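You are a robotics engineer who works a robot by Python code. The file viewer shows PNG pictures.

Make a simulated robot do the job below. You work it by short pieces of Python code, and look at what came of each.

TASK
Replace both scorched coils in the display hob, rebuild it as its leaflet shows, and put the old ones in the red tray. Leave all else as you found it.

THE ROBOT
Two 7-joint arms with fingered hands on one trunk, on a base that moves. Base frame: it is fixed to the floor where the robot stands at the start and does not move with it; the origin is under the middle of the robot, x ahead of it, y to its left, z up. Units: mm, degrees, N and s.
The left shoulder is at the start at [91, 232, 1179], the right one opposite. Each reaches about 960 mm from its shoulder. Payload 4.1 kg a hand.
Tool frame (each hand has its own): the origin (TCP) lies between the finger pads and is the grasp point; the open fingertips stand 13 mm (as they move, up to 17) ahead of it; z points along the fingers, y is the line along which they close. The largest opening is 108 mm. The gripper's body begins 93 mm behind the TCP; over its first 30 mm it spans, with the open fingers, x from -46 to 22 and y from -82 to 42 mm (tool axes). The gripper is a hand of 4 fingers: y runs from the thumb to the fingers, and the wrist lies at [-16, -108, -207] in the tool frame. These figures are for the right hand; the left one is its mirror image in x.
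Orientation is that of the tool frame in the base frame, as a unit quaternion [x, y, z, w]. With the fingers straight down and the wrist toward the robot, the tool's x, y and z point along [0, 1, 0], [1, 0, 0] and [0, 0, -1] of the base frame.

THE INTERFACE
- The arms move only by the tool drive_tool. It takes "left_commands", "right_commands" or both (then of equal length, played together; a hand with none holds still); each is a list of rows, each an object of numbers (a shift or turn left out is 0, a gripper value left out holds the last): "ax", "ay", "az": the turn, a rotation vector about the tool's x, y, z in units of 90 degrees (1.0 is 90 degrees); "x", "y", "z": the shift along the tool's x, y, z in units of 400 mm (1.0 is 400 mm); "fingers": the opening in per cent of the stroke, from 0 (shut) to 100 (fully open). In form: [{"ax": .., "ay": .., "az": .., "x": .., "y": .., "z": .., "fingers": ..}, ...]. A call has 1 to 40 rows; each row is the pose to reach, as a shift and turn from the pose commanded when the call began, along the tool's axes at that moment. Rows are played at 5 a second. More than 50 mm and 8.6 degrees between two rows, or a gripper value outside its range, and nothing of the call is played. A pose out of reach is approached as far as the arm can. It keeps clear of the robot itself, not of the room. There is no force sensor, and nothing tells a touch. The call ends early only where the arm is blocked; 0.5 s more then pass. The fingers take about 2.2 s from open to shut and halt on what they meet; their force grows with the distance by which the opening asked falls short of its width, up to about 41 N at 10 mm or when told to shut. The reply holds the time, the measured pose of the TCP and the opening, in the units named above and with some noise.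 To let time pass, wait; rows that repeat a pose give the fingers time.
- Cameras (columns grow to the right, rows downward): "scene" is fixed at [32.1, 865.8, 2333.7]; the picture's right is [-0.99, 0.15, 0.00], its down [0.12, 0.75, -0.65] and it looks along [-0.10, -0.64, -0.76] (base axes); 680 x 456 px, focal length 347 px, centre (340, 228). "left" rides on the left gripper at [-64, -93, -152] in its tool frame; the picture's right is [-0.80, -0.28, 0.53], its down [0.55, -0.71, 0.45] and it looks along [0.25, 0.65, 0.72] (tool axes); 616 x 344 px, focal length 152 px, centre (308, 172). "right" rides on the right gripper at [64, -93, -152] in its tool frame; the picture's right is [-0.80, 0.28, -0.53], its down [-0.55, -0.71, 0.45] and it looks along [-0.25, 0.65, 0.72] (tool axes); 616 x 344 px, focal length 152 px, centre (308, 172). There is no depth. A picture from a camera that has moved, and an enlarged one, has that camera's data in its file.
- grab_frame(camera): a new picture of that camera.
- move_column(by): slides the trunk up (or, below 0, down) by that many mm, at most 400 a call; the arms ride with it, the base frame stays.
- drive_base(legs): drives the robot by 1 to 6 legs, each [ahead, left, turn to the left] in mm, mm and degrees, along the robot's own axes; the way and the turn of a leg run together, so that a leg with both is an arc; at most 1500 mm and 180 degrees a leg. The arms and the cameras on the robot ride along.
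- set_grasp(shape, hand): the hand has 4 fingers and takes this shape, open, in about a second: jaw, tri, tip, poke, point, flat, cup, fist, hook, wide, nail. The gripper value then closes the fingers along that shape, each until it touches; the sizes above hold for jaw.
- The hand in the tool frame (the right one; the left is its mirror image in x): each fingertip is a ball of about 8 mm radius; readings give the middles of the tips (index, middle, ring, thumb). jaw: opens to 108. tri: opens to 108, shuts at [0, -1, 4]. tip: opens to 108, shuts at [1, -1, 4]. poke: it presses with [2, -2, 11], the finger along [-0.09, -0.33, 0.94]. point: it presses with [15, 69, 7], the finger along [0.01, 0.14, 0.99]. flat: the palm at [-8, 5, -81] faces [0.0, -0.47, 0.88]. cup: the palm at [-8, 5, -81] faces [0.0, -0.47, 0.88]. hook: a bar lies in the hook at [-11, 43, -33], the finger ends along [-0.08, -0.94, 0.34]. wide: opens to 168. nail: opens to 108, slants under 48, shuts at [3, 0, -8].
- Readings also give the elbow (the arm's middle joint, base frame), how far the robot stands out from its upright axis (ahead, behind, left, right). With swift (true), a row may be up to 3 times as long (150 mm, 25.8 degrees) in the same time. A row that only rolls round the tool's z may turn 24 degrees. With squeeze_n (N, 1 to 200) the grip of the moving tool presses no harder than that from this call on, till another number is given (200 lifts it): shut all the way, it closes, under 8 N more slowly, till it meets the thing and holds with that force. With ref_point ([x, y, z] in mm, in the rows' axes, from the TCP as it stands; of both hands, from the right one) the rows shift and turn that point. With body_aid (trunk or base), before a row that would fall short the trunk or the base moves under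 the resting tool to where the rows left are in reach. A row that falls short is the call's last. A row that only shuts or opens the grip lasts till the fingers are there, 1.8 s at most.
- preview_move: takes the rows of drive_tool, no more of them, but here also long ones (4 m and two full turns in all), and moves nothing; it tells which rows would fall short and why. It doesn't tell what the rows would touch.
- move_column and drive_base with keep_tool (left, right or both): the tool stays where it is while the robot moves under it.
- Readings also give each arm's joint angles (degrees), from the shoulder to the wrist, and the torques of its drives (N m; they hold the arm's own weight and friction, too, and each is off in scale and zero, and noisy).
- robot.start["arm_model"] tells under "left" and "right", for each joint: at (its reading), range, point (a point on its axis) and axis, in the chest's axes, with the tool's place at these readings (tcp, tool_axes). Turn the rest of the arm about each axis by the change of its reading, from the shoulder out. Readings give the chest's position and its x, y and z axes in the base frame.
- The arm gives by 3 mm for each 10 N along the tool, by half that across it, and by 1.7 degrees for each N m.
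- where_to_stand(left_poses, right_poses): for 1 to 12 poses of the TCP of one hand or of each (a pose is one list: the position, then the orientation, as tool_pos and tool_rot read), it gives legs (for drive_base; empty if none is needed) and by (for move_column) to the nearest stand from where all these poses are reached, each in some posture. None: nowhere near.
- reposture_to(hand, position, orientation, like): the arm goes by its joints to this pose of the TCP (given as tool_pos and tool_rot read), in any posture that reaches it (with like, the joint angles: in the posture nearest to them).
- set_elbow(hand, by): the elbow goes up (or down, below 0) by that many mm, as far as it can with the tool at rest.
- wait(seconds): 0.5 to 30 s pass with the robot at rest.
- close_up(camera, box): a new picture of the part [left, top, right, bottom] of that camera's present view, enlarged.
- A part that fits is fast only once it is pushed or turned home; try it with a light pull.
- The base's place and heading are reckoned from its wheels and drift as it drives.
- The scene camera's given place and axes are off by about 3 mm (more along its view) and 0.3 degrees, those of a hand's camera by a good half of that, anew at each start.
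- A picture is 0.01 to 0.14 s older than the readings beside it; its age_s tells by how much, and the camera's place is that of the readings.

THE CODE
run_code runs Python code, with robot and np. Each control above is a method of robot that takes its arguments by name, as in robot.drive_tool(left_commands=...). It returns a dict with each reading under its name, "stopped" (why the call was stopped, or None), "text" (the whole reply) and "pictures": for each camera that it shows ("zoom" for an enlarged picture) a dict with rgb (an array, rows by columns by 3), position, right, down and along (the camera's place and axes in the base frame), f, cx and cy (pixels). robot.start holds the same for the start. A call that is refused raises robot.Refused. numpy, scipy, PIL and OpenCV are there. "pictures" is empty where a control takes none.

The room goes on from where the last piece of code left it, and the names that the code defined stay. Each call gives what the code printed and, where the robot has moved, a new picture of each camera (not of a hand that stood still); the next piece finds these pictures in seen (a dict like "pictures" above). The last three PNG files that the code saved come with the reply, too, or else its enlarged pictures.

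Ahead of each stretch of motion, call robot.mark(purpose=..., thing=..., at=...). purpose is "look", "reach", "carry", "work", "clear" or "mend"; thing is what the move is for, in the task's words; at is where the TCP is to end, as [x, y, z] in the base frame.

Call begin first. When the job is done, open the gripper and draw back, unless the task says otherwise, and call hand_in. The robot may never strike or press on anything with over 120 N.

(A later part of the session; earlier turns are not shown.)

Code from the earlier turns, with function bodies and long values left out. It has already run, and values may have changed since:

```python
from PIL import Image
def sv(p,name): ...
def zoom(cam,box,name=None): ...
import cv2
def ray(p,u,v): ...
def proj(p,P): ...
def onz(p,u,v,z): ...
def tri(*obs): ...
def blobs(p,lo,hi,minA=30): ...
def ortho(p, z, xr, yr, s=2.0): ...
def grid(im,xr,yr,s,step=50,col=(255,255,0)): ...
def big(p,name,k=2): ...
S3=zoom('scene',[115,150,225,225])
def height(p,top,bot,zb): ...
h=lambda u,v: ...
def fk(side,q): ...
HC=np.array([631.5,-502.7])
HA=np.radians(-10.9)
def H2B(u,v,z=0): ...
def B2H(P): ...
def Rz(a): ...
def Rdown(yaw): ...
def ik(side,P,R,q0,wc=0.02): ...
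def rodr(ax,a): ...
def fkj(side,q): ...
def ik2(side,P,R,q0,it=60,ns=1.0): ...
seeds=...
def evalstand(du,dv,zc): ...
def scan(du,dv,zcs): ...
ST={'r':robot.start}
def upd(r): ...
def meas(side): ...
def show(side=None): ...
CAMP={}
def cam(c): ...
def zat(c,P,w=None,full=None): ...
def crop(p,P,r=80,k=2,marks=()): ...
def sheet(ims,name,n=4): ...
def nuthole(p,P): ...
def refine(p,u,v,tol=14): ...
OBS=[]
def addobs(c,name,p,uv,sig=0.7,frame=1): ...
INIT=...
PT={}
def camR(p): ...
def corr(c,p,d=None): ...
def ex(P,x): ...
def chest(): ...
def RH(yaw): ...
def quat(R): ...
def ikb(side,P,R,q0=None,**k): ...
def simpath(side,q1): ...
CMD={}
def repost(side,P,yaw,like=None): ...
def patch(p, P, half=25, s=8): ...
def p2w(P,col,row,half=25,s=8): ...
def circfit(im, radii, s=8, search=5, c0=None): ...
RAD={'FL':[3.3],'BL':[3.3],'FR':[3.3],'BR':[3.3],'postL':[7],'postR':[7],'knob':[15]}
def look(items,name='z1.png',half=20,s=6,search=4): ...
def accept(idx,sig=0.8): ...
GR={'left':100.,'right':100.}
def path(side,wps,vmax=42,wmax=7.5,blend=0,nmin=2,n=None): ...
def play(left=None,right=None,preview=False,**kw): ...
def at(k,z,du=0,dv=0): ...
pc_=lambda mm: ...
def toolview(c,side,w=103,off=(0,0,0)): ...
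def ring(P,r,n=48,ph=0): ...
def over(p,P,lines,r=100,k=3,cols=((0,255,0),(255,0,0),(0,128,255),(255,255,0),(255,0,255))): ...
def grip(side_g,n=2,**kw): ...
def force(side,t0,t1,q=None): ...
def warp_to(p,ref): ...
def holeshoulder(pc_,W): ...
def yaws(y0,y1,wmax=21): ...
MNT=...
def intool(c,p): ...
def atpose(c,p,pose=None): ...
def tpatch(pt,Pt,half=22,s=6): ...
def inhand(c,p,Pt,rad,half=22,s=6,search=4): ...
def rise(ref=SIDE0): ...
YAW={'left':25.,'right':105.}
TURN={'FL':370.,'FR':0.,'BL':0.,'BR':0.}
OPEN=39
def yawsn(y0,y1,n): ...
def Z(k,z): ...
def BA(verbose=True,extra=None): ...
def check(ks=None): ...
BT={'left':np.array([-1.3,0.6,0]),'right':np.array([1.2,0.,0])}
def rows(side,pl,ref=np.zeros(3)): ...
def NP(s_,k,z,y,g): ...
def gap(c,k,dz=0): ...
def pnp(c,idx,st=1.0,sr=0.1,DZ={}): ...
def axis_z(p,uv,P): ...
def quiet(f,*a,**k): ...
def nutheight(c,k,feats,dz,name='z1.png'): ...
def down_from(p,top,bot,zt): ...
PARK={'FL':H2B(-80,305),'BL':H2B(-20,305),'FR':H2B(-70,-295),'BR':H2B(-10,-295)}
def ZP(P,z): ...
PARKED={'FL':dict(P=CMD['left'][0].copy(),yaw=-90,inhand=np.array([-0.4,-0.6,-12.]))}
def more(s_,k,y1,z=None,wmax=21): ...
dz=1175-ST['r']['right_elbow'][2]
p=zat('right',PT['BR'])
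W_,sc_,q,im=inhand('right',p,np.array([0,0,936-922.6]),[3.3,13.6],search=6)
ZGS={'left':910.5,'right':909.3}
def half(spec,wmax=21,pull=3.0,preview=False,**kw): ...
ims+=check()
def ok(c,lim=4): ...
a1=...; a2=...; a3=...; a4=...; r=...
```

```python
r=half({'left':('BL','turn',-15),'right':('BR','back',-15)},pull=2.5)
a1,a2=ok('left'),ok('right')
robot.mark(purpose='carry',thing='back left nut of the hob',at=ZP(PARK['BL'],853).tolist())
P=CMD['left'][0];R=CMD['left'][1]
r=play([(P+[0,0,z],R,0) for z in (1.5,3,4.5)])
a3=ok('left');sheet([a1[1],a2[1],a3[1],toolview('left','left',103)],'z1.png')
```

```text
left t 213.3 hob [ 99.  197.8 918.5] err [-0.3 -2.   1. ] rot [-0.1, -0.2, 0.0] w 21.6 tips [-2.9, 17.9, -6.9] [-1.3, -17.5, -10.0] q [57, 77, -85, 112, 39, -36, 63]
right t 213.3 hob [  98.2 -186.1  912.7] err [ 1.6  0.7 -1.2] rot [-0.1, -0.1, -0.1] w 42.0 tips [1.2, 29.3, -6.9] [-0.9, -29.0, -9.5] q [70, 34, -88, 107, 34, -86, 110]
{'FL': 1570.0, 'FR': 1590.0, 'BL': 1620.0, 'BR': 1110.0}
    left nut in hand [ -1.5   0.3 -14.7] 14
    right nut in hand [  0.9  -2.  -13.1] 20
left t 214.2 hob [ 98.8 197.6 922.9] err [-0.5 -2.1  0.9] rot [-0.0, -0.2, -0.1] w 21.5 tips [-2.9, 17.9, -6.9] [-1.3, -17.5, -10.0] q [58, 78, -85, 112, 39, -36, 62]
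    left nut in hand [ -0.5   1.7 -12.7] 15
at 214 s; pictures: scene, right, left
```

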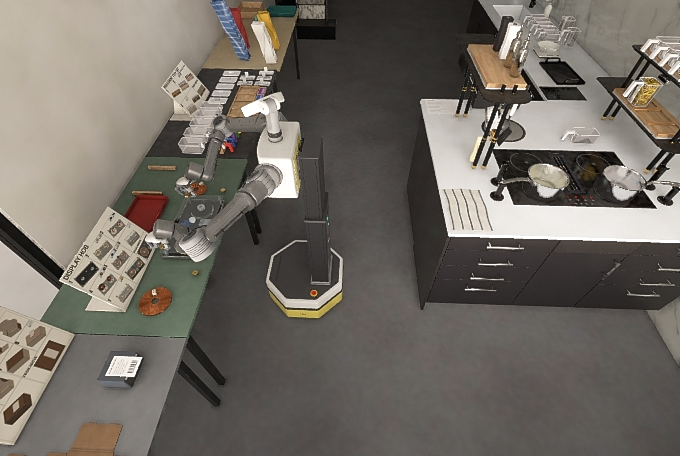

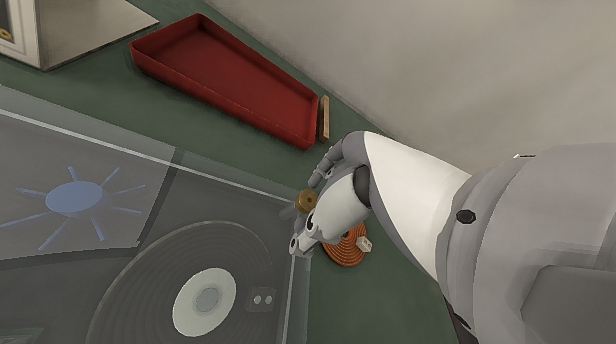

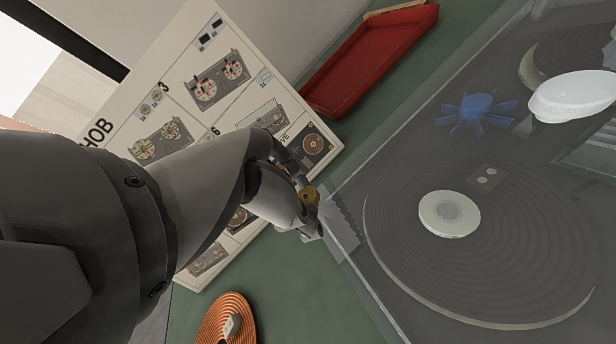

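```python
PARK['BL']=H2B(0,305)
P=CMD['left'][0]
pl=path('left',[(ZP(P,938),None,0,8),(ZP(PARK['BL'],928),RH(-28),0),(ZP(PARK['BL'],863),RH(-30),0,30),(ZP(PARK['BL'],853.3),RH(-30),0,4)],blend=0.5)
play(pl,preview=True)
r=play(pl);a1=ok('left')
robot.mark(purpose='clear',thing='back left nut of the hob',at=ZP(PARK['BL'],900).tolist())
r=play([(CMD['left'][0],CMD['left'][1],OPEN)]*2);a2=ok('left')
PARKED['BL']=dict(P=CMD['left'][0].copy(),yaw=-30,inhand=a2[2])
sheet([a1[1],a2[1]],'z1.png')
```

```text
every row is in reach
left fingertips at the last pose, as now bent (base frame): [[701.0, -218.0, 861.0], [693.0, -195.0, 916.0], [703.0, -180.0, 924.0], [676.0, -193.0, 863.0]]
left t 217.1 hob [  0.5 304.3 853.2] err [ 0.5 -0.7 -0.1] rot [0.2, -0.0, 0.1] w 21.0 tips [-1.8, 18.1, -7.7] [-1.3, -17.5, -10.0] q [45, 89, -89, 110, 44, -11, 38]
    left nut in hand [ -0.    2.3 -12.6] 15
left t 218.6 hob [  0.5 304.1 853.4] err [ 0.5 -0.9  0.1] rot [0.2, -0.0, 0.1] w 42.3 tips [0.6, 29.0, -8.3] [0.5, -30.2, -9.3] q [45, 89, -89, 110, 44, -11, 38]
    left nut in hand [ -0.3  -0.3 -13.6] 17
at 219 s; pictures: scene, left, z1.png
```

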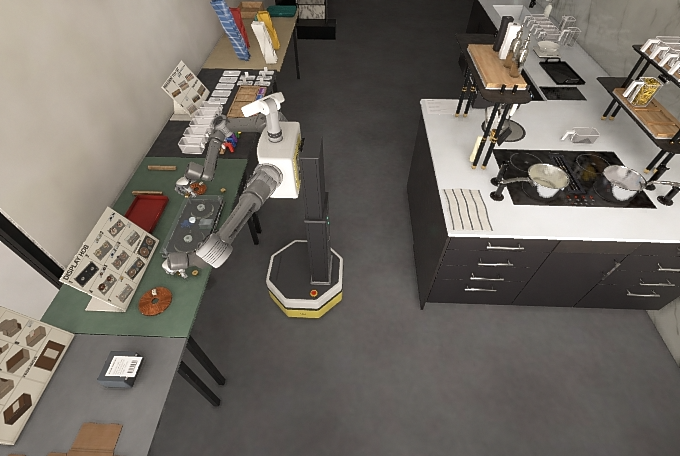

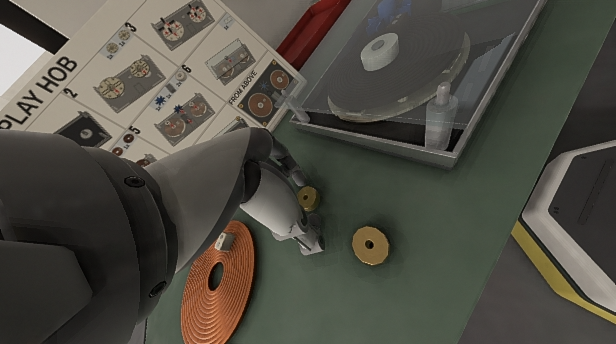

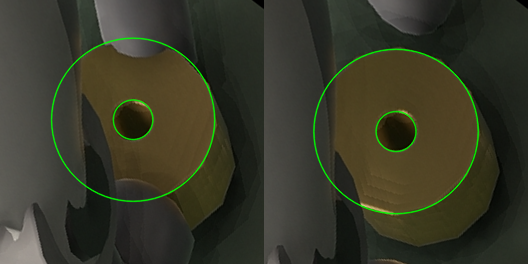

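```python
P=CMD['left'][0]
r=play(path('left',[(ZP(P,875),None,OPEN,14),(ZP(P,925),None,OPEN)]))
print(r['left_elbow'])
r=upd(robot.set_elbow(hand='left',by=float(1190-r['left_elbow'][2])));show('left')
robot.mark(purpose='work',thing='back right nut of the hob',at=Z('BR',916).tolist())
r=half({'right':('BR','turn',225)},pull=1);a1=ok('right')
r=half({'right':('BR','back',-15)},pull=1);a2=ok('right')
r=half({'right':('BR','turn',228)},pull=2.5);a3=ok('right')
robot.mark(purpose='carry',thing='back right nut of the hob',at=ZP(PARK['BR'],853).tolist())
P=CMD['right'][0];R=CMD['right'][1]
r=play(right=[(P+[0,0,z],R,0) for z in (1.5,3,4.5)])
a4=ok('right');sheet([a1[1],a2[1],a3[1],a4[1]],'z1.png')
```

```text
left t 220.0 hob [  1.  303.7 928.1] err [ 1.  -1.3  3.1] rot [0.0, 0.0, 0.1] w 42.4 tips [0.6, 29.0, -8.3] [0.5, -30.2, -9.3] q [64, 96, -101, 118, 60, -14, 28]
[371.7, 13.7, 1336.3]
left t 222.0 hob [ -1.  305.3 925.8] yaw -29.8 tilt [-0.1, -0.05] w 42.4 q [6.0, 81.0, -22.0, 118.0, 71.0, -43.0, 6.0] tips [[0.6, 29.0, -8.3], [8.2, -3.4, -51.0], [27.6, -7.9, -59.6], [0.5, -30.2, -9.3]]
right t 226.9 hob [  97.7 -184.4  913.4] err [ 1.8  0.4 -0.6] rot [0.1, 0.4, 0.2] w 19.8 tips [3.2, 18.1, -6.6] [1.0, -16.3, -9.5] q [84, 11, -88, 56, 101, -110, -165]
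{'FL': 1570.0, 'FR': 1590.0, 'BL': 1620.0, 'BR': 1350.0}
    right nut in hand [  0.6   0.7 -12.4] 17
right t 232.2 hob [  96.5 -187.8  913.4] err [-0.1 -1.  -1.1] rot [0.2, -0.2, 0.2] w 43.9 tips [1.0, 28.6, -8.1] [-1.2, -29.5, -9.5] q [70, 35, -88, 107, 34, -85, 110]
{'FL': 1570.0, 'FR': 1590.0, 'BL': 1620.0, 'BR': 1350.0}
    right nut in hand [  1.7  -2.8 -13.6] 20
right t 237.9 hob [  94.6 -182.9  914.3] err [-1.3  2.  -1.9] rot [-0.0, 0.4, 0.3] w 20.0 tips [3.8, 17.8, -6.8] [1.4, -18.3, -9.5] q [85, 12, -90, 59, 102, -108, -166]
{'FL': 1570.0, 'FR': 1590.0, 'BL': 1620.0, 'BR': 1593.0}
    right nut in hand [  2.   -0.  -12.8] 18
right t 239.4 hob [  95.7 -185.   919.9] err [-0.2 -0.2 -0.8] rot [-0.2, 0.2, 0.1] w 20.0 tips [4.1, 17.5, -7.6] [1.4, -18.3, -9.5] q [85, 12, -90, 59, 102, -109, -166]
    right nut in hand [  1.9   0.4 -11.9] 16
at 239 s; pictures: scene, right, left, z1.png
```

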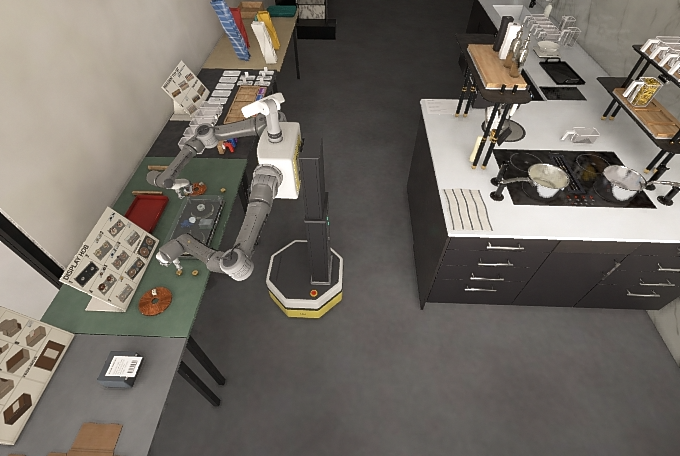

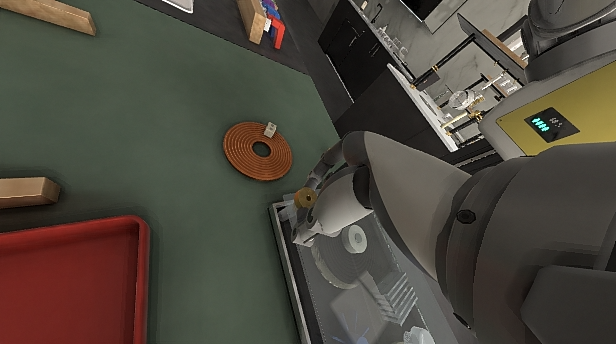

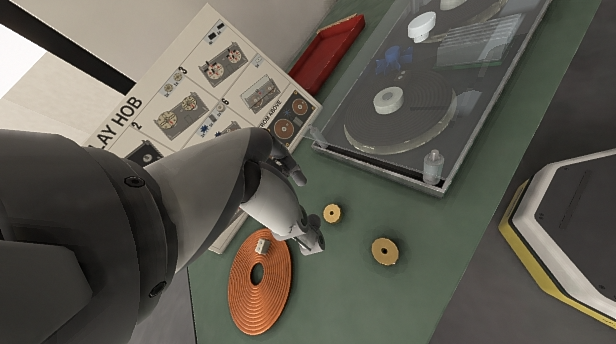

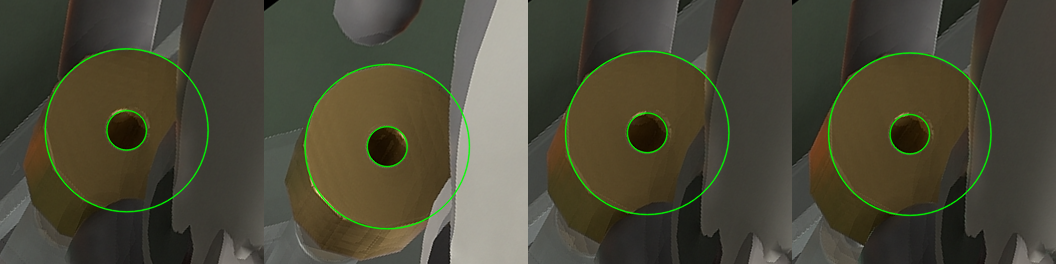

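```python
cam('right')
RA=corr('right',zoom('right',[0,0,308,172]));RB=corr('right',zoom('right',[0,160,308,332]))
def orthoH(p,z,ur,vr,s=1.5,step=50):
    Wd=int((vr[1]-vr[0])*s);Hh=int((ur[1]-ur[0])*s)
    V,U=np.meshgrid(vr[1]-(np.arange(Wd)+.5)/s,ur[1]-(np.arange(Hh)+.5)/s);c,sn=np.cos(HA),np.sin(HA)
    Q=np.stack([HC[0]+c*U-sn*V,HC[1]+sn*U+c*V,np.full_like(U,z)],-1)
    uv=proj(p,Q).astype(np.float32);uv[(Q-p['position'])@p['along']<1]=-10
    return grid(cv2.remap(p['rgb'],uv[...,0]-.5,uv[...,1]-.5,cv2.INTER_CUBIC),ur,vr,s,step)
Image.fromarray(orthoH(corr('right',CAMP['right']),872,(150,520),(-750,-100),2)).save('z1.png')
PARK['BR']=H2B(-10,-380)
P=CMD['right'][0]
pl=path('right',[(ZP(P,938),RH(226),0,8),(ZP(PARK['BR'],925),RH(180),0),(ZP(PARK['BR'],863),RH(165),0,30),(ZP(PARK['BR'],852.8),RH(165),0,4)],blend=0.5,wmax=7.6)
play(right=pl,preview=True)
r=play(right=pl);a1=ok('right')
robot.mark(purpose='clear',thing='back right nut of the hob',at=ZP(PARK['BR'],900).tolist())
r=play(right=[(CMD['right'][0],CMD['right'][1],OPEN)]*2);a2=ok('right')
PARKED['BR']=dict(P=CMD['right'][0].copy(),yaw=165,inhand=a2[2])
sheet([a1[1],a2[1]],'z2.png')
```

```text
every row is in reach
right fingertips at the last pose, as now bent (base frame): [[534.0, -870.0, 860.0], [557.0, -867.0, 916.0], [567.0, -852.0, 924.0], [567.0, -883.0, 862.0]]
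right t 242.6 hob [  -9.2 -380.3  851.5] err [ 0.8 -0.3 -1.3] rot [0.2, 0.1, 0.1] w 20.4 tips [1.5, 16.8, -7.7] [1.4, -18.3, -9.5] q [71, 49, -89, 90, 118, -82, -119]
    right nut in hand [  2.2  -1.5 -14.2] 21
right t 244.8 hob [  -8.6 -379.7  850.6] err [ 1.4  0.3 -2.2] rot [0.2, -0.0, 0.1] w 42.8 tips [1.0, 28.5, -7.8] [-1.6, -30.0, -9.8] q [71, 49, -89, 90, 118, -82, -119]
    right nut in hand [  1.9  -1.7 -12.5] 23
at 245 s; pictures: scene, right, z1.png, z2.png
```

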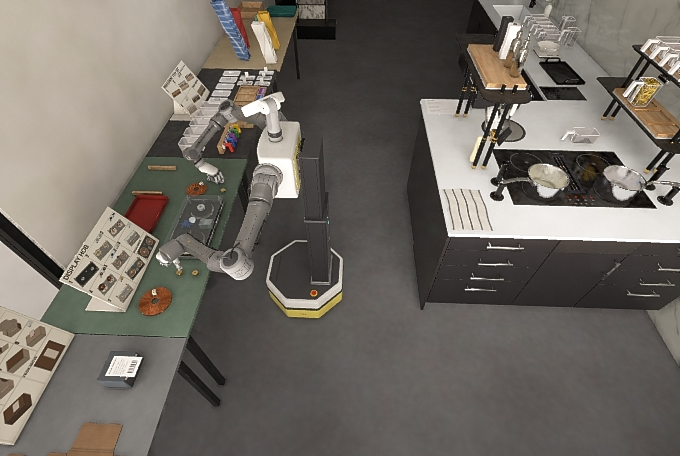

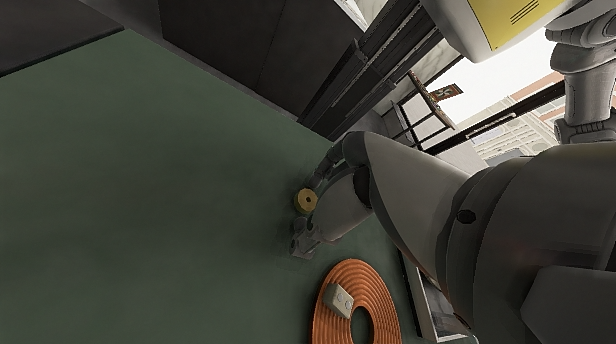

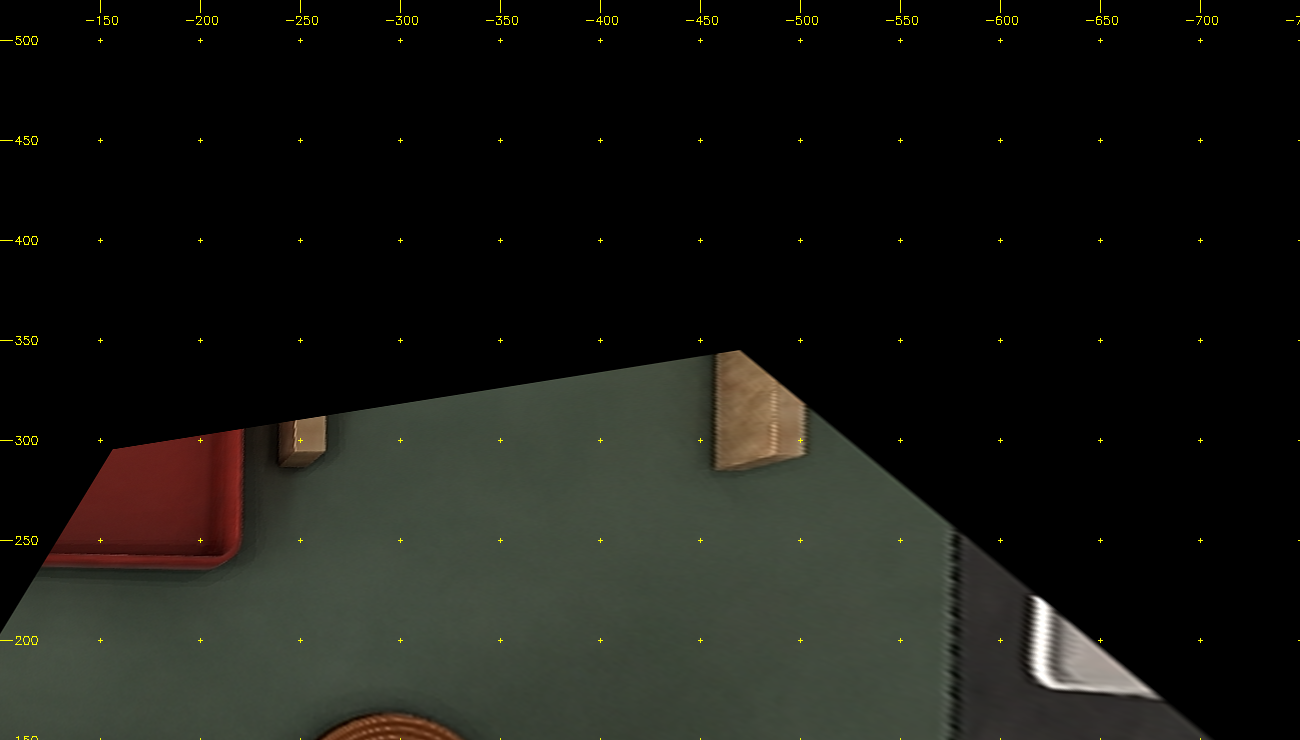

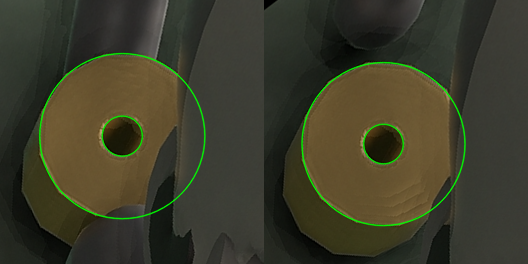

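```python
cam('scene');cam('left')
Sb=zoom('scene',[130,115,240,200]);big(Sb,'z1.png',1.5)
Image.fromarray(np.hstack([orthoH(Sb,858,(50,600),(-850,-150),1.2),orthoH(Sb,910,(50,600),(-850,-150),1.2)])).save('z2.png')
K=corr('left',zat('left',PT['knob']));W_=PT['knob']
sheet([over(K,W_-[0,0,10],[ring(W_,15),ring(W_-[0,0,10],15),ring(W_-[0,0,23.5],10)],130,3),crop(K,W_-[0,0,10],130,3)],'z3.png',2)
```

```text
at 245 s; pictures: z1.png, z2.png, z3.png
```

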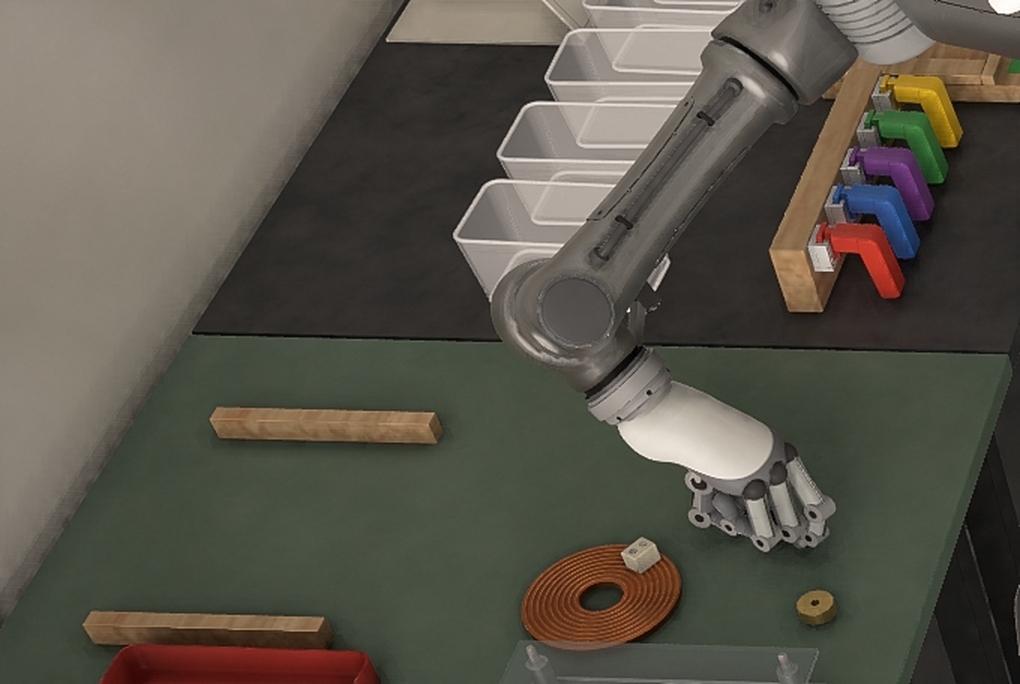

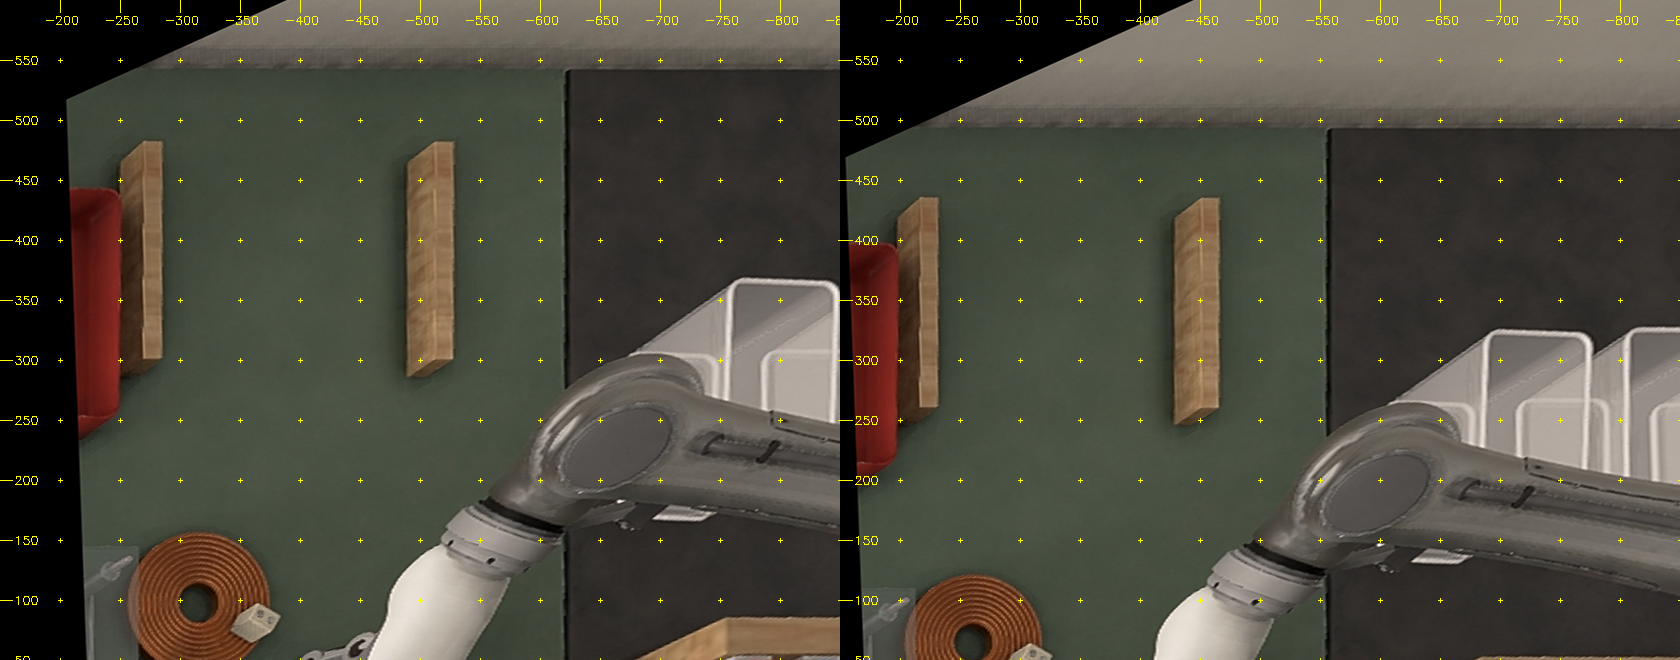

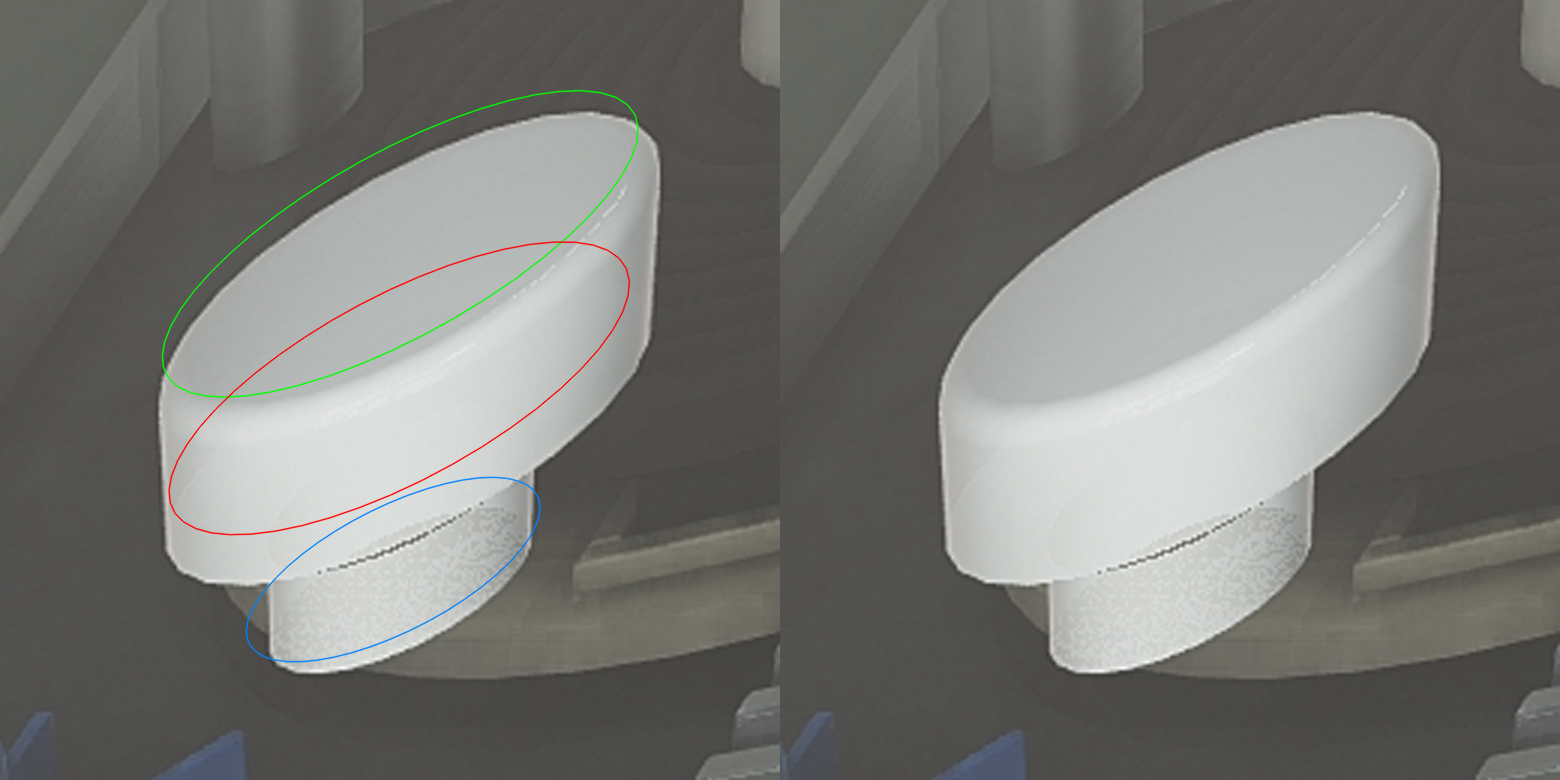

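```python
print('bin bottom',[B2H(onz(S3,u/2,v/2,858)) for u,v in [(845,42),(1060,46)]],'bin rim',height(Sb,(455/1.5,238/1.5),(489/1.5,298/1.5),858))
cp,cR=chest()
for dzc in (0,-50,-90):
    print('trunk',dzc)
    for nm,u,v,z,ys in [('knob',6,6,922,(0,15,30)),('knobH',6,6,980,(0,15,30)),('rest',350,-438,884,(0,15,30)),('restH',350,-438,950,(0,15,30)),('trayL',300,-40,862,(0,20,40,60)),('trayLH',300,-40,920,(0,20,40,60)),('trayR',320,-190,862,(0,20,40,60)),('oldL',6,68,884,(90,)),('oldR',5,-162,884,(90,)),('oldRH',5,-162,950,(90,)),('capR',5,-118,886,(60,90))]:
        o=[]
        for y in ys:
            q,e,m,el=ik2('right',cR.T@(H2B(u,v,z)-cp-[0,0,dzc]),cR.T@RH(y),seeds['right'][1],40)
            o.append(f'{y}:{m:.0f}(el{q[3]:.0f})' if e<2 else f'{y}:x')
        print('  ',nm,*o)
```

```text
bin bottom [array([ 293.4, -664.2,  858. ]), array([ 171.4, -665. ,  858. ])] bin rim (array([  804.2, -1227.9,   858. ]), array([  810.1, -1225.6,   921.8]))
trunk 0
   knob 0:23(el102) 15:31(el105) 30:38(el106)
   knobH 0:23(el107) 15:31(el110) 30:34(el110)
   rest 0:19(el21) 15:x 30:x
   restH 0:40(el42) 15:28(el30) 30:x
   trayL 0:x 20:x 40:x 60:x
   trayLH 0:x 20:x 40:x 60:x
   trayR 0:29(el31) 20:27(el29) 40:x 60:x
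   oldL 90:36(el86)
   oldR 90:35(el109)
   oldRH 90:31(el113)
   capR 60:30(el114) 90:38(el106)
trunk -50
   knob 0:23(el107) 15:31(el109) 30:34(el110)
   knobH 0:25(el110) 15:31(el112) 30:31(el113)
   rest 0:37(el39) 15:19(el21) 30:x
   restH 0:45(el47) 15:37(el39) 30:x
   trayL 0:x 20:x 40:x 60:x
   trayLH 0:17(el21) 20:23(el29) 40:x 60:x
   trayR 0:37(el43) 20:39(el43) 40:19(el21) 60:x
   oldL 90:38(el90)
   oldR 90:32(el112)
   oldRH 90:28(el116)
   capR 60:26(el118) 90:34(el110)
trunk -90
   knob 0:24(el109) 15:31(el111) 30:32(el112)
   knobH 0:26(el112) 15:30(el114) 30:29(el115)
   rest 0:43(el45) 15:34(el36) 30:x
   restH 0:47(el49) 15:40(el42) 30:x
   trayL 0:x 20:20(el22) 40:x 60:x
   trayLH 0:22(el30) 20:27(el36) 40:x 60:x
   trayR 0:40(el49) 20:43(el49) 40:34(el36) 60:x
   oldL 90:40(el92)
   oldR 90:29(el115)
   oldRH 90:27(el117)
   capR 60:23(el121) 90:32(el112)
at 245 s; pictures: none, as the robot has not moved
```

```python
KY=10
robot.mark(purpose='reach',thing='knob of the glass top',at=at('knob',925).tolist())
P=CMD['right'][0]
r=play(right=path('right',[(ZP(P,872),RH(163),OPEN,14),(H2B(-10,-350,1000),RH(135),60)],blend=0.5))
T=at('knob',1065)
like=ikb('right',T,RH(KY),seeds['right'][1]);print(like)
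simpath('right',like[0])
repost('right',T,KY,like[0])
upd(robot.set_grasp(shape='tri',hand='right'));GR['right']=100.
r=upd(robot.move_column(by=-100,keep_tool='left'))
print(r['text']);show()
```

```text
right t 246.7 hob [  -9.  -349.1 1000.6] err [1.  0.9 0.6] rot [-0.4, -0.1, 0.2] w 63.3 tips [0.0, 39.7, 1.5] [-4.4, -38.3, -1.4] q [81, 62, -83, 103, 131, -74, -89]
(array([ 95.6,  21.8, -87.7, 113.2,  53.5, -82.3, 106.5]), np.float64(3.979039320256561e-13), np.float64(30.753873809219115), array([ 470. , -218.5,   61.6]))
   [ -11.4 -348.6 1003.3] z-axis [0.0, -0.01, -1.0] wrist [  76.  -412.1 1210.9] elbow [-168.3 -627.  1318.2]
   [  -5.9 -334.2 1001. ] z-axis [-0.1, -0.25, -0.96] wrist [  77.8 -359.4 1218.1] elbow [-146.2 -599.8 1316.9]
   [   1.2 -311.  1003.9] z-axis [-0.18, -0.42, -0.89] wrist [  73.1 -305.8 1226.6] elbow [-126.7 -570.5 1316.5]
   [   8.1 -278.  1009.3] z-axis [-0.24, -0.52, -0.82] wrist [  61.4 -252.5 1235.7] elbow [-109.9 -539.4 1317. ]
   [  13.9 -235.6 1015.4] z-axis [-0.29, -0.54, -0.79] wrist [  42.6 -200.5 1245. ] elbow [ -96.1 -506.7 1318.1]
   [  18.1 -184.5 1022.1] z-axis [-0.3, -0.5, -0.82] wrist [  16.8 -150.9 1253.8] elbow [ -85.3 -472.7 1319.7]
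   [  19.6 -125.9 1031.1] z-axis [-0.26, -0.39, -0.89] wrist [ -15.7 -105.1 1261.5] elbow [ -77.7 -437.8 1321.5]
   [  16.5  -61.6 1044.6] z-axis [-0.15, -0.22, -0.96] wrist [ -54.2  -64.  1267.7] elbow [ -73.4 -402.3 1323.5]
   [   5.9    6.  1065. ] z-axis [-0.0, -0.0, -1.0] wrist [ -97.8  -28.8 1271.9] elbow [ -72.5 -366.5 1325.3]
t: 253.6
left_tool_pos: [688.6, -203.6, 927.9]
left_tool_rot: [0.909, 0.416, 0.001, -0.002]
left_grip_width: 42.4
left_shape: nail
left_fingertips: [[0.6, 29.0, -8.3], [8.2, -3.4, -51.0], [27.6, -7.9, -59.6], [0.5, -30.2, -9.3]]
left_joint angles: [8.7, 91.6, -14.8, 121.6, 83.7, -46.9, 6.8]
left_joint torques: [8.45, 19.56, 8.72, -0.6, -0.8, 0.69, -0.09]
left_elbow: [313.6, 45.1, 1172.4]
right_tool_pos: [638.9, -497.3, 964.5]
right_tool_rot: [0.712, 0.702, -0.001, 0.0]
right_grip_width: 105.5
right_shape: tri
right_fingertips: [[9.1, 58.0, 4.7], [-10.4, 60.6, 3.5], [-27.4, -8.4, -60.0], [-6.5, -60.7, 2.0]]
right_joint angles: [95.0, 21.8, -86.3, 113.7, 53.5, -83.8, 105.8]
right_joint torques: [18.91, 7.0, 9.53, -1.34, -1.52, -0.36, -0.02]
right_elbow: [491.9, -851.1, 1218.9]
trunk travel left (down, up): [-671.0, 269.0]
robot x, y, heading: [72.4, -539.2, -11.8]
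stands out: [632.0, 289.0, 695.0, 310.0]
chest position: [75.2, -536.2, 1163.2]
chest axes: [[0.9788, -0.2049, -0.0035], [0.2049, 0.9788, -0.0024], [0.004, 0.0016, 1.0]]
left t 253.6 hob [ -0.5 304.5 927.9] yaw -29.9 tilt [0.01, 0.26] w 42.4 q [9.0, 92.0, -15.0, 122.0, 84.0, -47.0, 7.0] tips [[0.6, 29.0, -8.3], [8.2, -3.4, -51.0], [27.6, -7.9, -59.6], [0.5, -30.2, -9.3]]
right t 253.6 hob [  6.2   6.7 964.5] yaw 10.1 tilt [-0.08, -0.08] w 105.5 q [95.0, 22.0, -86.0, 114.0, 54.0, -84.0, 106.0] tips [[9.1, 58.0, 4.7], [-10.4, 60.6, 3.5], [-27.4, -8.4, -60.0], [-6.5, -60.7, 2.0]]
at 254 s; pictures: scene, right
```

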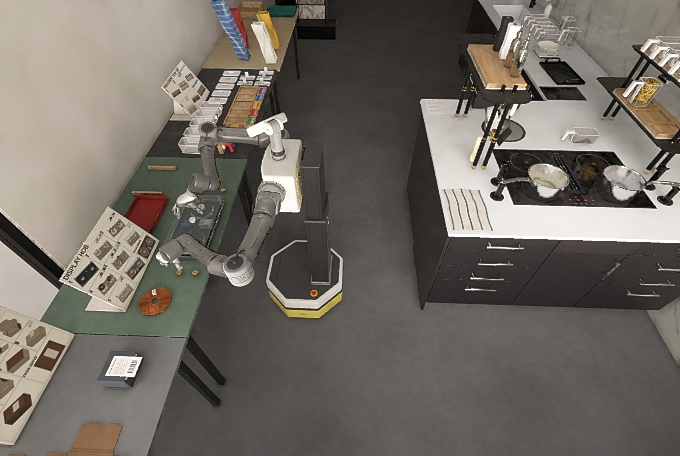

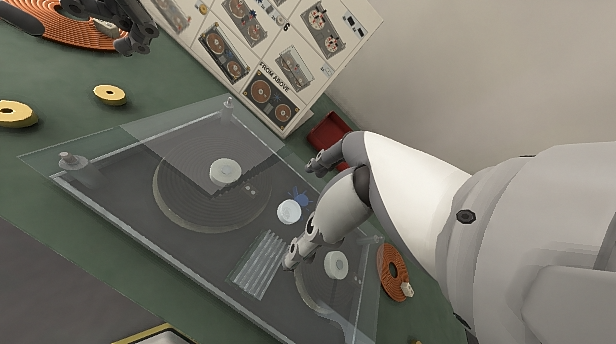

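```python
CMD['right']=(at('knob',964.8),RH(KY));CMD['left']=(H2B(-0.3,304.8,926.5),CMD['left'][1])
for k in ('FL','BL','FR','BR'):
    PT['s'+k]=PT[k]-[0,0,3.8];INIT['s'+k]=PT['s'+k].copy();RAD['s'+k]=[2.0]
RAD['knob']=[15.8]
look([('right','knob'),('right','sFL'),('right','sBL'),('right','sBR'),('right','postL'),('right','oL1'),('right','oL2'),('right','postR'),('left','sFL'),('left','sBL'),('left','postL'),('left','oL1'),('left','oL2')],'z1.png',half=20,s=6,search=3)
```

```text
0 right knob [  4.6   6.9 933.1] d [-1.4  0.9  0. ] scale 0.996 q 13.1
1 right sFL [-84.7 198.2 919.9] d [ 0.4 -1.   0. ] scale 0.981 q 13.2
2 right sBL [ 98.2 196.7 919.8] d [-0.6 -1.   0. ] scale 0.975 q 13.3
3 right sBR [  96.1 -185.7  919.8] d [-0.8 -0.   0. ] scale 0.991 q 8.8
4 right postL [  6.5 111.1 900.3] d [0.3 0.4 0. ] scale 0.965 q 8.5
5 right oL1 [  6.2  72.2 898.7] d [-0.4 -0.7  0. ] scale 0.975 q 14.4
6 right oL2 [  6.1  62.1 898.7] d [-0.4 -0.9  0. ] scale 0.985 q 13.9
7 right postR [   5.2 -118.7  900.4] d [ 0.1 -0.7  0. ] scale 0.991 q 7.7
8 left sFL [-84.9 199.2 919.9] d [0.2 0.  0. ] scale 0.974 q 10.7
9 left sBL [ 96.9 198.2 919.8] d [-2.   0.5  0. ] scale 0.959 q 7.0
10 left postL [  5.9 112.1 900.3] d [-0.3  1.4  0. ] scale 0.998 q 7.9
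11 left oL1 [  5.3  73.9 898.7] d [-1.2  1.1  0. ] scale 0.999 q 9.8
12 left oL2 [  5.3  64.  898.7] d [-1.2  1.   0. ] scale 1.004 q 9.3
at 254 s; pictures: z1.png
```

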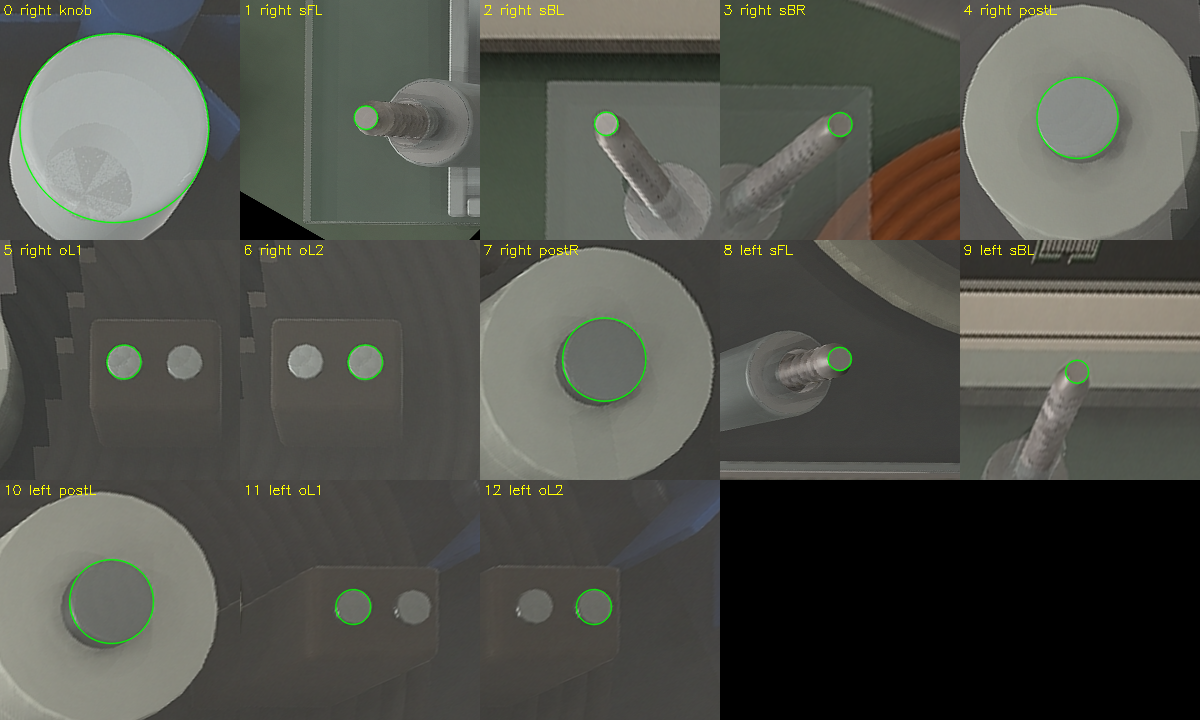

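```python
for o in OBS:
    if o['name'] in('postL','postR','knob'): o['sig']=4
accept(range(13),0.8);OBS[-13]['sig']=2
def ex(P,x):
    zs=[P[k][2] for k in ('FL','BL','FR','BR')]
    r=[(z-np.mean(zs))/0.2 for z in zs]+[(P['postL'][2]-P['postR'][2])/.2]+[(P[a_][2]-P[b_][2])/.2 for a_,b_ in (('oL1','oL2'),('oR1','oR2'),('oL1','oR1'),('nS1','nS2'),('nL1','nL2'),('nS1','nL1'))]
    ss=[k for k in ('FL','BL','FR','BR') if 's'+k in P]
    for k in ss: r+=list((P['s'+k]-P[k])[:2]/0.1)+[((P[k]-P['s'+k])[2]-np.mean([(P[j]-P['s'+j])[2] for j in ss]))/.1]
    return r
s=BA(extra=ex)
PT['sFR']=PT['FR']-[0,0,(PT['FL']-PT['sFL'])[2]]
R=RH(KY);BK=np.array([-0.8,0.8,0])
r=play(right=path('right',[(at('knob',948)-R@BK,R,pc_(54))]))
print(r['right_fingertips'])
cam('right');cam('left')
sheet([toolview('right','right',130),toolview('left','right',80)],'z1.png',2)
```

```text
cal [-1.04, 1.86, -0.86, -0.06, -0.02, -0.12, 0.95, 0.31, 1.06, 0.02, 0.04, 0.01] +- [0.85, 0.77, 1.02, 0.08, 0.09, 0.07, 0.82, 0.73, 0.99, 0.06, 0.07, 0.06] cost 16.0 78
BL [ 98.8 197.9 923.8]; BR [  96.8 -185.8  923.7]; FL [-84.8 199.2 923.8]; FR [ -87.3 -184.8  923.8]; knob [  5.7   7.  931.7]; nL1 [ 77.6 426.5 874.3]; nL2 [ 81.3 417.1 874.3]; nS1 [  81.3 -339.2  874.3]; nS2 [  76.1 -347.7  874.3]; oL1 [  6.3  72.8 898.7]; oL2 [  6.3  62.8 898.7]; oR1 [   4.9 -157.1  898.8]; oR2 [   4.9 -167.2  898.8]; postL [  6.5 111.8 900.7]; postR [   5.2 -118.2  900.8]; r1a [ 474.8 -248.7  870.2]; r1b [ 475.1 -262.8  869.3]; r1c [ 291.2 -248.8  871.8]; r1d [ 291.7 -262.   871.9]; sBL [ 98.8 197.9 919.8]; sBR [  96.8 -185.8  919.7]; sFL [-84.8 199.2 919.8]
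view dev [1.48, 1.1, 0.74, 0.04, 0.03, 0.05]
right t 255.3 hob [  5.1   7.1 947.9] err [ 0.3 -0.6 -0.1] rot [-0.1, 0.1, 0.1] w 53.8 tips [8.8, 34.7, 5.4] [-2.7, -34.5, 3.4] q [94, 21, -88, 113, 52, -84, 106]
[[8.8, 34.7, 5.4], [-10.3, 34.0, 4.4], [-27.4, -8.4, -60.0], [-2.7, -34.5, 3.4]]
at 255 s; pictures: scene, right, z1.png
```

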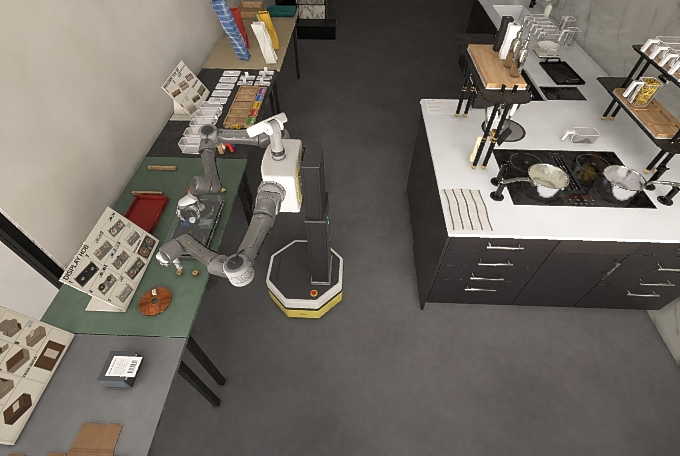

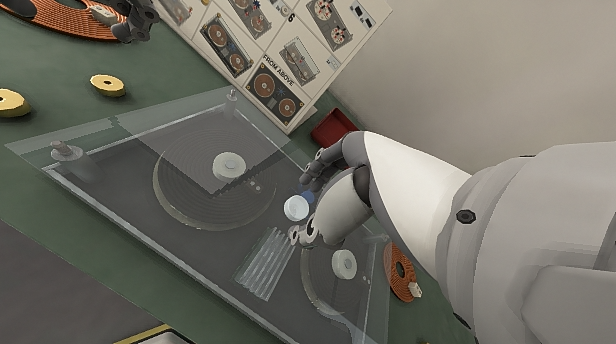

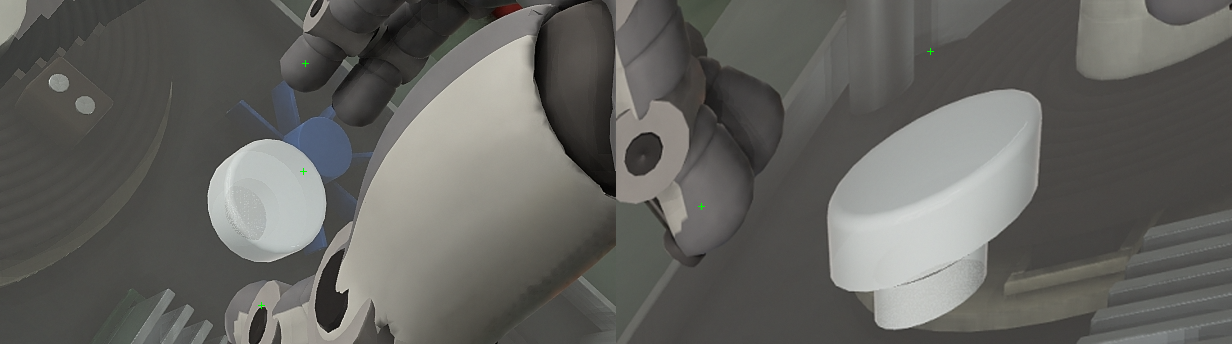

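```python
PK=at('knob',926.3)-R@BK
r=play(right=path('right',[(PK,R,pc_(50),10)]))
t0_=r['right_joint torques']
cam('right');KN0=zat('right',meas('right')[0])
r=play(right=[(PK,R,0)]*3,squeeze_n=45)
print(r['right_fingertips'],force('right',t0_,r['right_joint torques'])[0])
cam('right');cam('left')
KN1=zat('right',meas('right')[0])
for p in (KN0,KN1): print(inhand('right',p,np.array([0,0,-5.5]),[15.8])[:3])
sheet([toolview('right','right',130),toolview('left','right',80)],'z1.png',2)
```

```text
right t 256.6 hob [  5.6   8.3 925.8] err [ 0.9  0.6 -0.5] rot [-0.1, 0.1, 0.1] w 50.8 tips [9.4, 32.9, 5.8] [-3.3, -32.3, 2.8] q [92, 20, -89, 112, 49, -83, 107]
right t 259.1 hob [  5.8   7.9 926.4] err [1.  0.3 0.1] rot [-0.2, -0.1, -0.6] w 19.1 tips [10.1, 17.8, 3.9] [-1.3, -19.2, 2.9] q [92, 20, -89, 112, 49, -83, 108]
[[10.1, 17.8, 3.9], [-10.2, 17.5, 3.6], [-27.1, -6.9, -69.1], [-1.3, -19.2, 2.9]] [ 0.2  5.  -1.9]
(array([-1.9,  0. , -5.5]), np.float64(1.0044045786782896), np.float64(9.955883901880119))
(array([-0. , -0.5, -5.5]), np.float64(1.007033939966383), np.float64(9.696070447088378))
at 259 s; pictures: scene, right, z1.png
```

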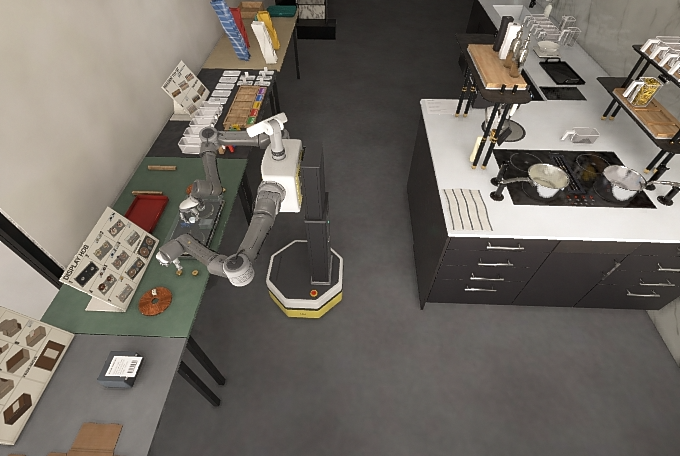

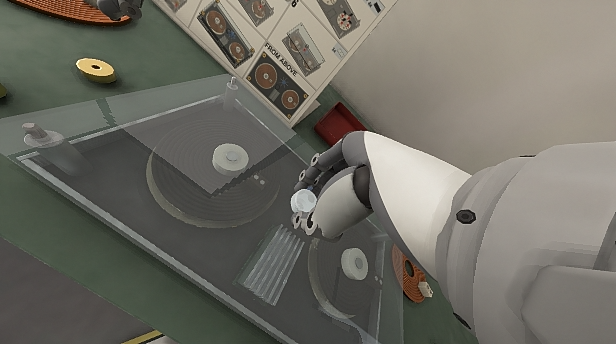

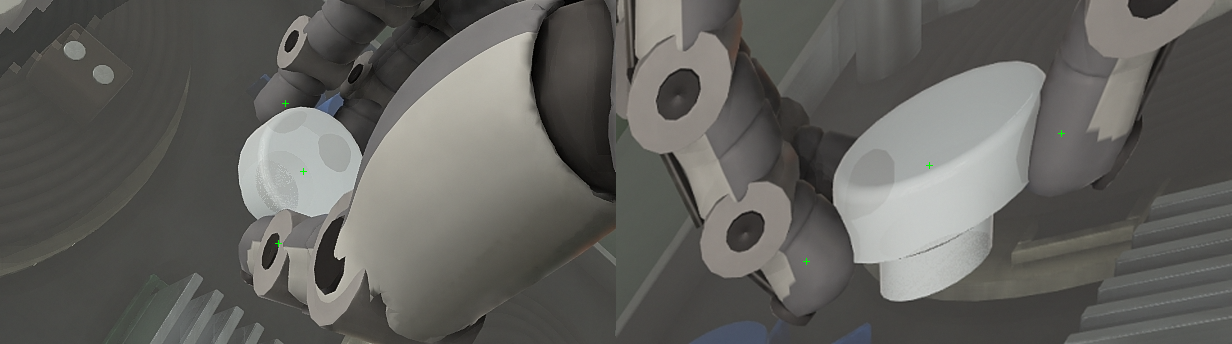

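```python
robot.mark(purpose='carry',thing='glass top',at=H2B(350,-438,890).tolist())
R2_=RH(KY-0.6);PK2=PK+H2B(0.3,-1.0)-H2B(0,0)
r=play(right=[(PK2,R2_,0)]+[(PK2+[0,0,z],R2_,0) for z in (2,4,6,8)])
print(r['right_fingertips'],force('right',t0_,r['right_joint torques'])[0])
cam('right');cam('left')
print(inhand('right',zat('right',meas('right')[0]),np.array([0,0,-5.5]),[15.8])[:3])
def studviews(lst,r=60,k=3,dz=-6):
    ims=[]
    for c,n in lst:
        P=PT['s'+n]+[0,0,dz];u,v=proj(CAMP[c],P)
        if not(0<u<616 and 0<v<344): continue
        p=corr(c,zat(c,P));d=np.linalg.norm(P-p['position']);depth=(P-p['position'])@p['along']
        rr=int(min(170,22*p['f']/depth*d/depth));im=cv2.resize(crop(p,P,rr,3),(400,400),interpolation=cv2.INTER_AREA)
        cv2.putText(im,c+' '+n,(3,14),0,.45,(255,255,0),1);ims.append(im)
    return ims
SV=[('right','FL'),('right','BL'),('right','BR'),('left','FL'),('left','BL')]
sheet(studviews(SV),'z1.png',3)
```

```text
right t 260.6 hob [  5.2   3.5 930. ] err [ 0.2 -3.2 -4.3] rot [-0.4, 0.0, -0.1] w 16.1 tips [10.9, 18.5, 5.3] [-0.9, -19.1, 2.1] q [92, 20, -89, 113, 49, -83, 108]
[[10.9, 18.5, 5.3], [-14.9, 6.4, -0.4], [-27.5, -4.6, -71.5], [-0.9, -19.1, 2.1]] [-1.5  8.9  7.1]
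(array([ 3.1, -1.7, -5.5]), np.float64(0.9987436403440825), np.float64(6.608550773283211))
at 261 s; pictures: scene, right, z1.png
```

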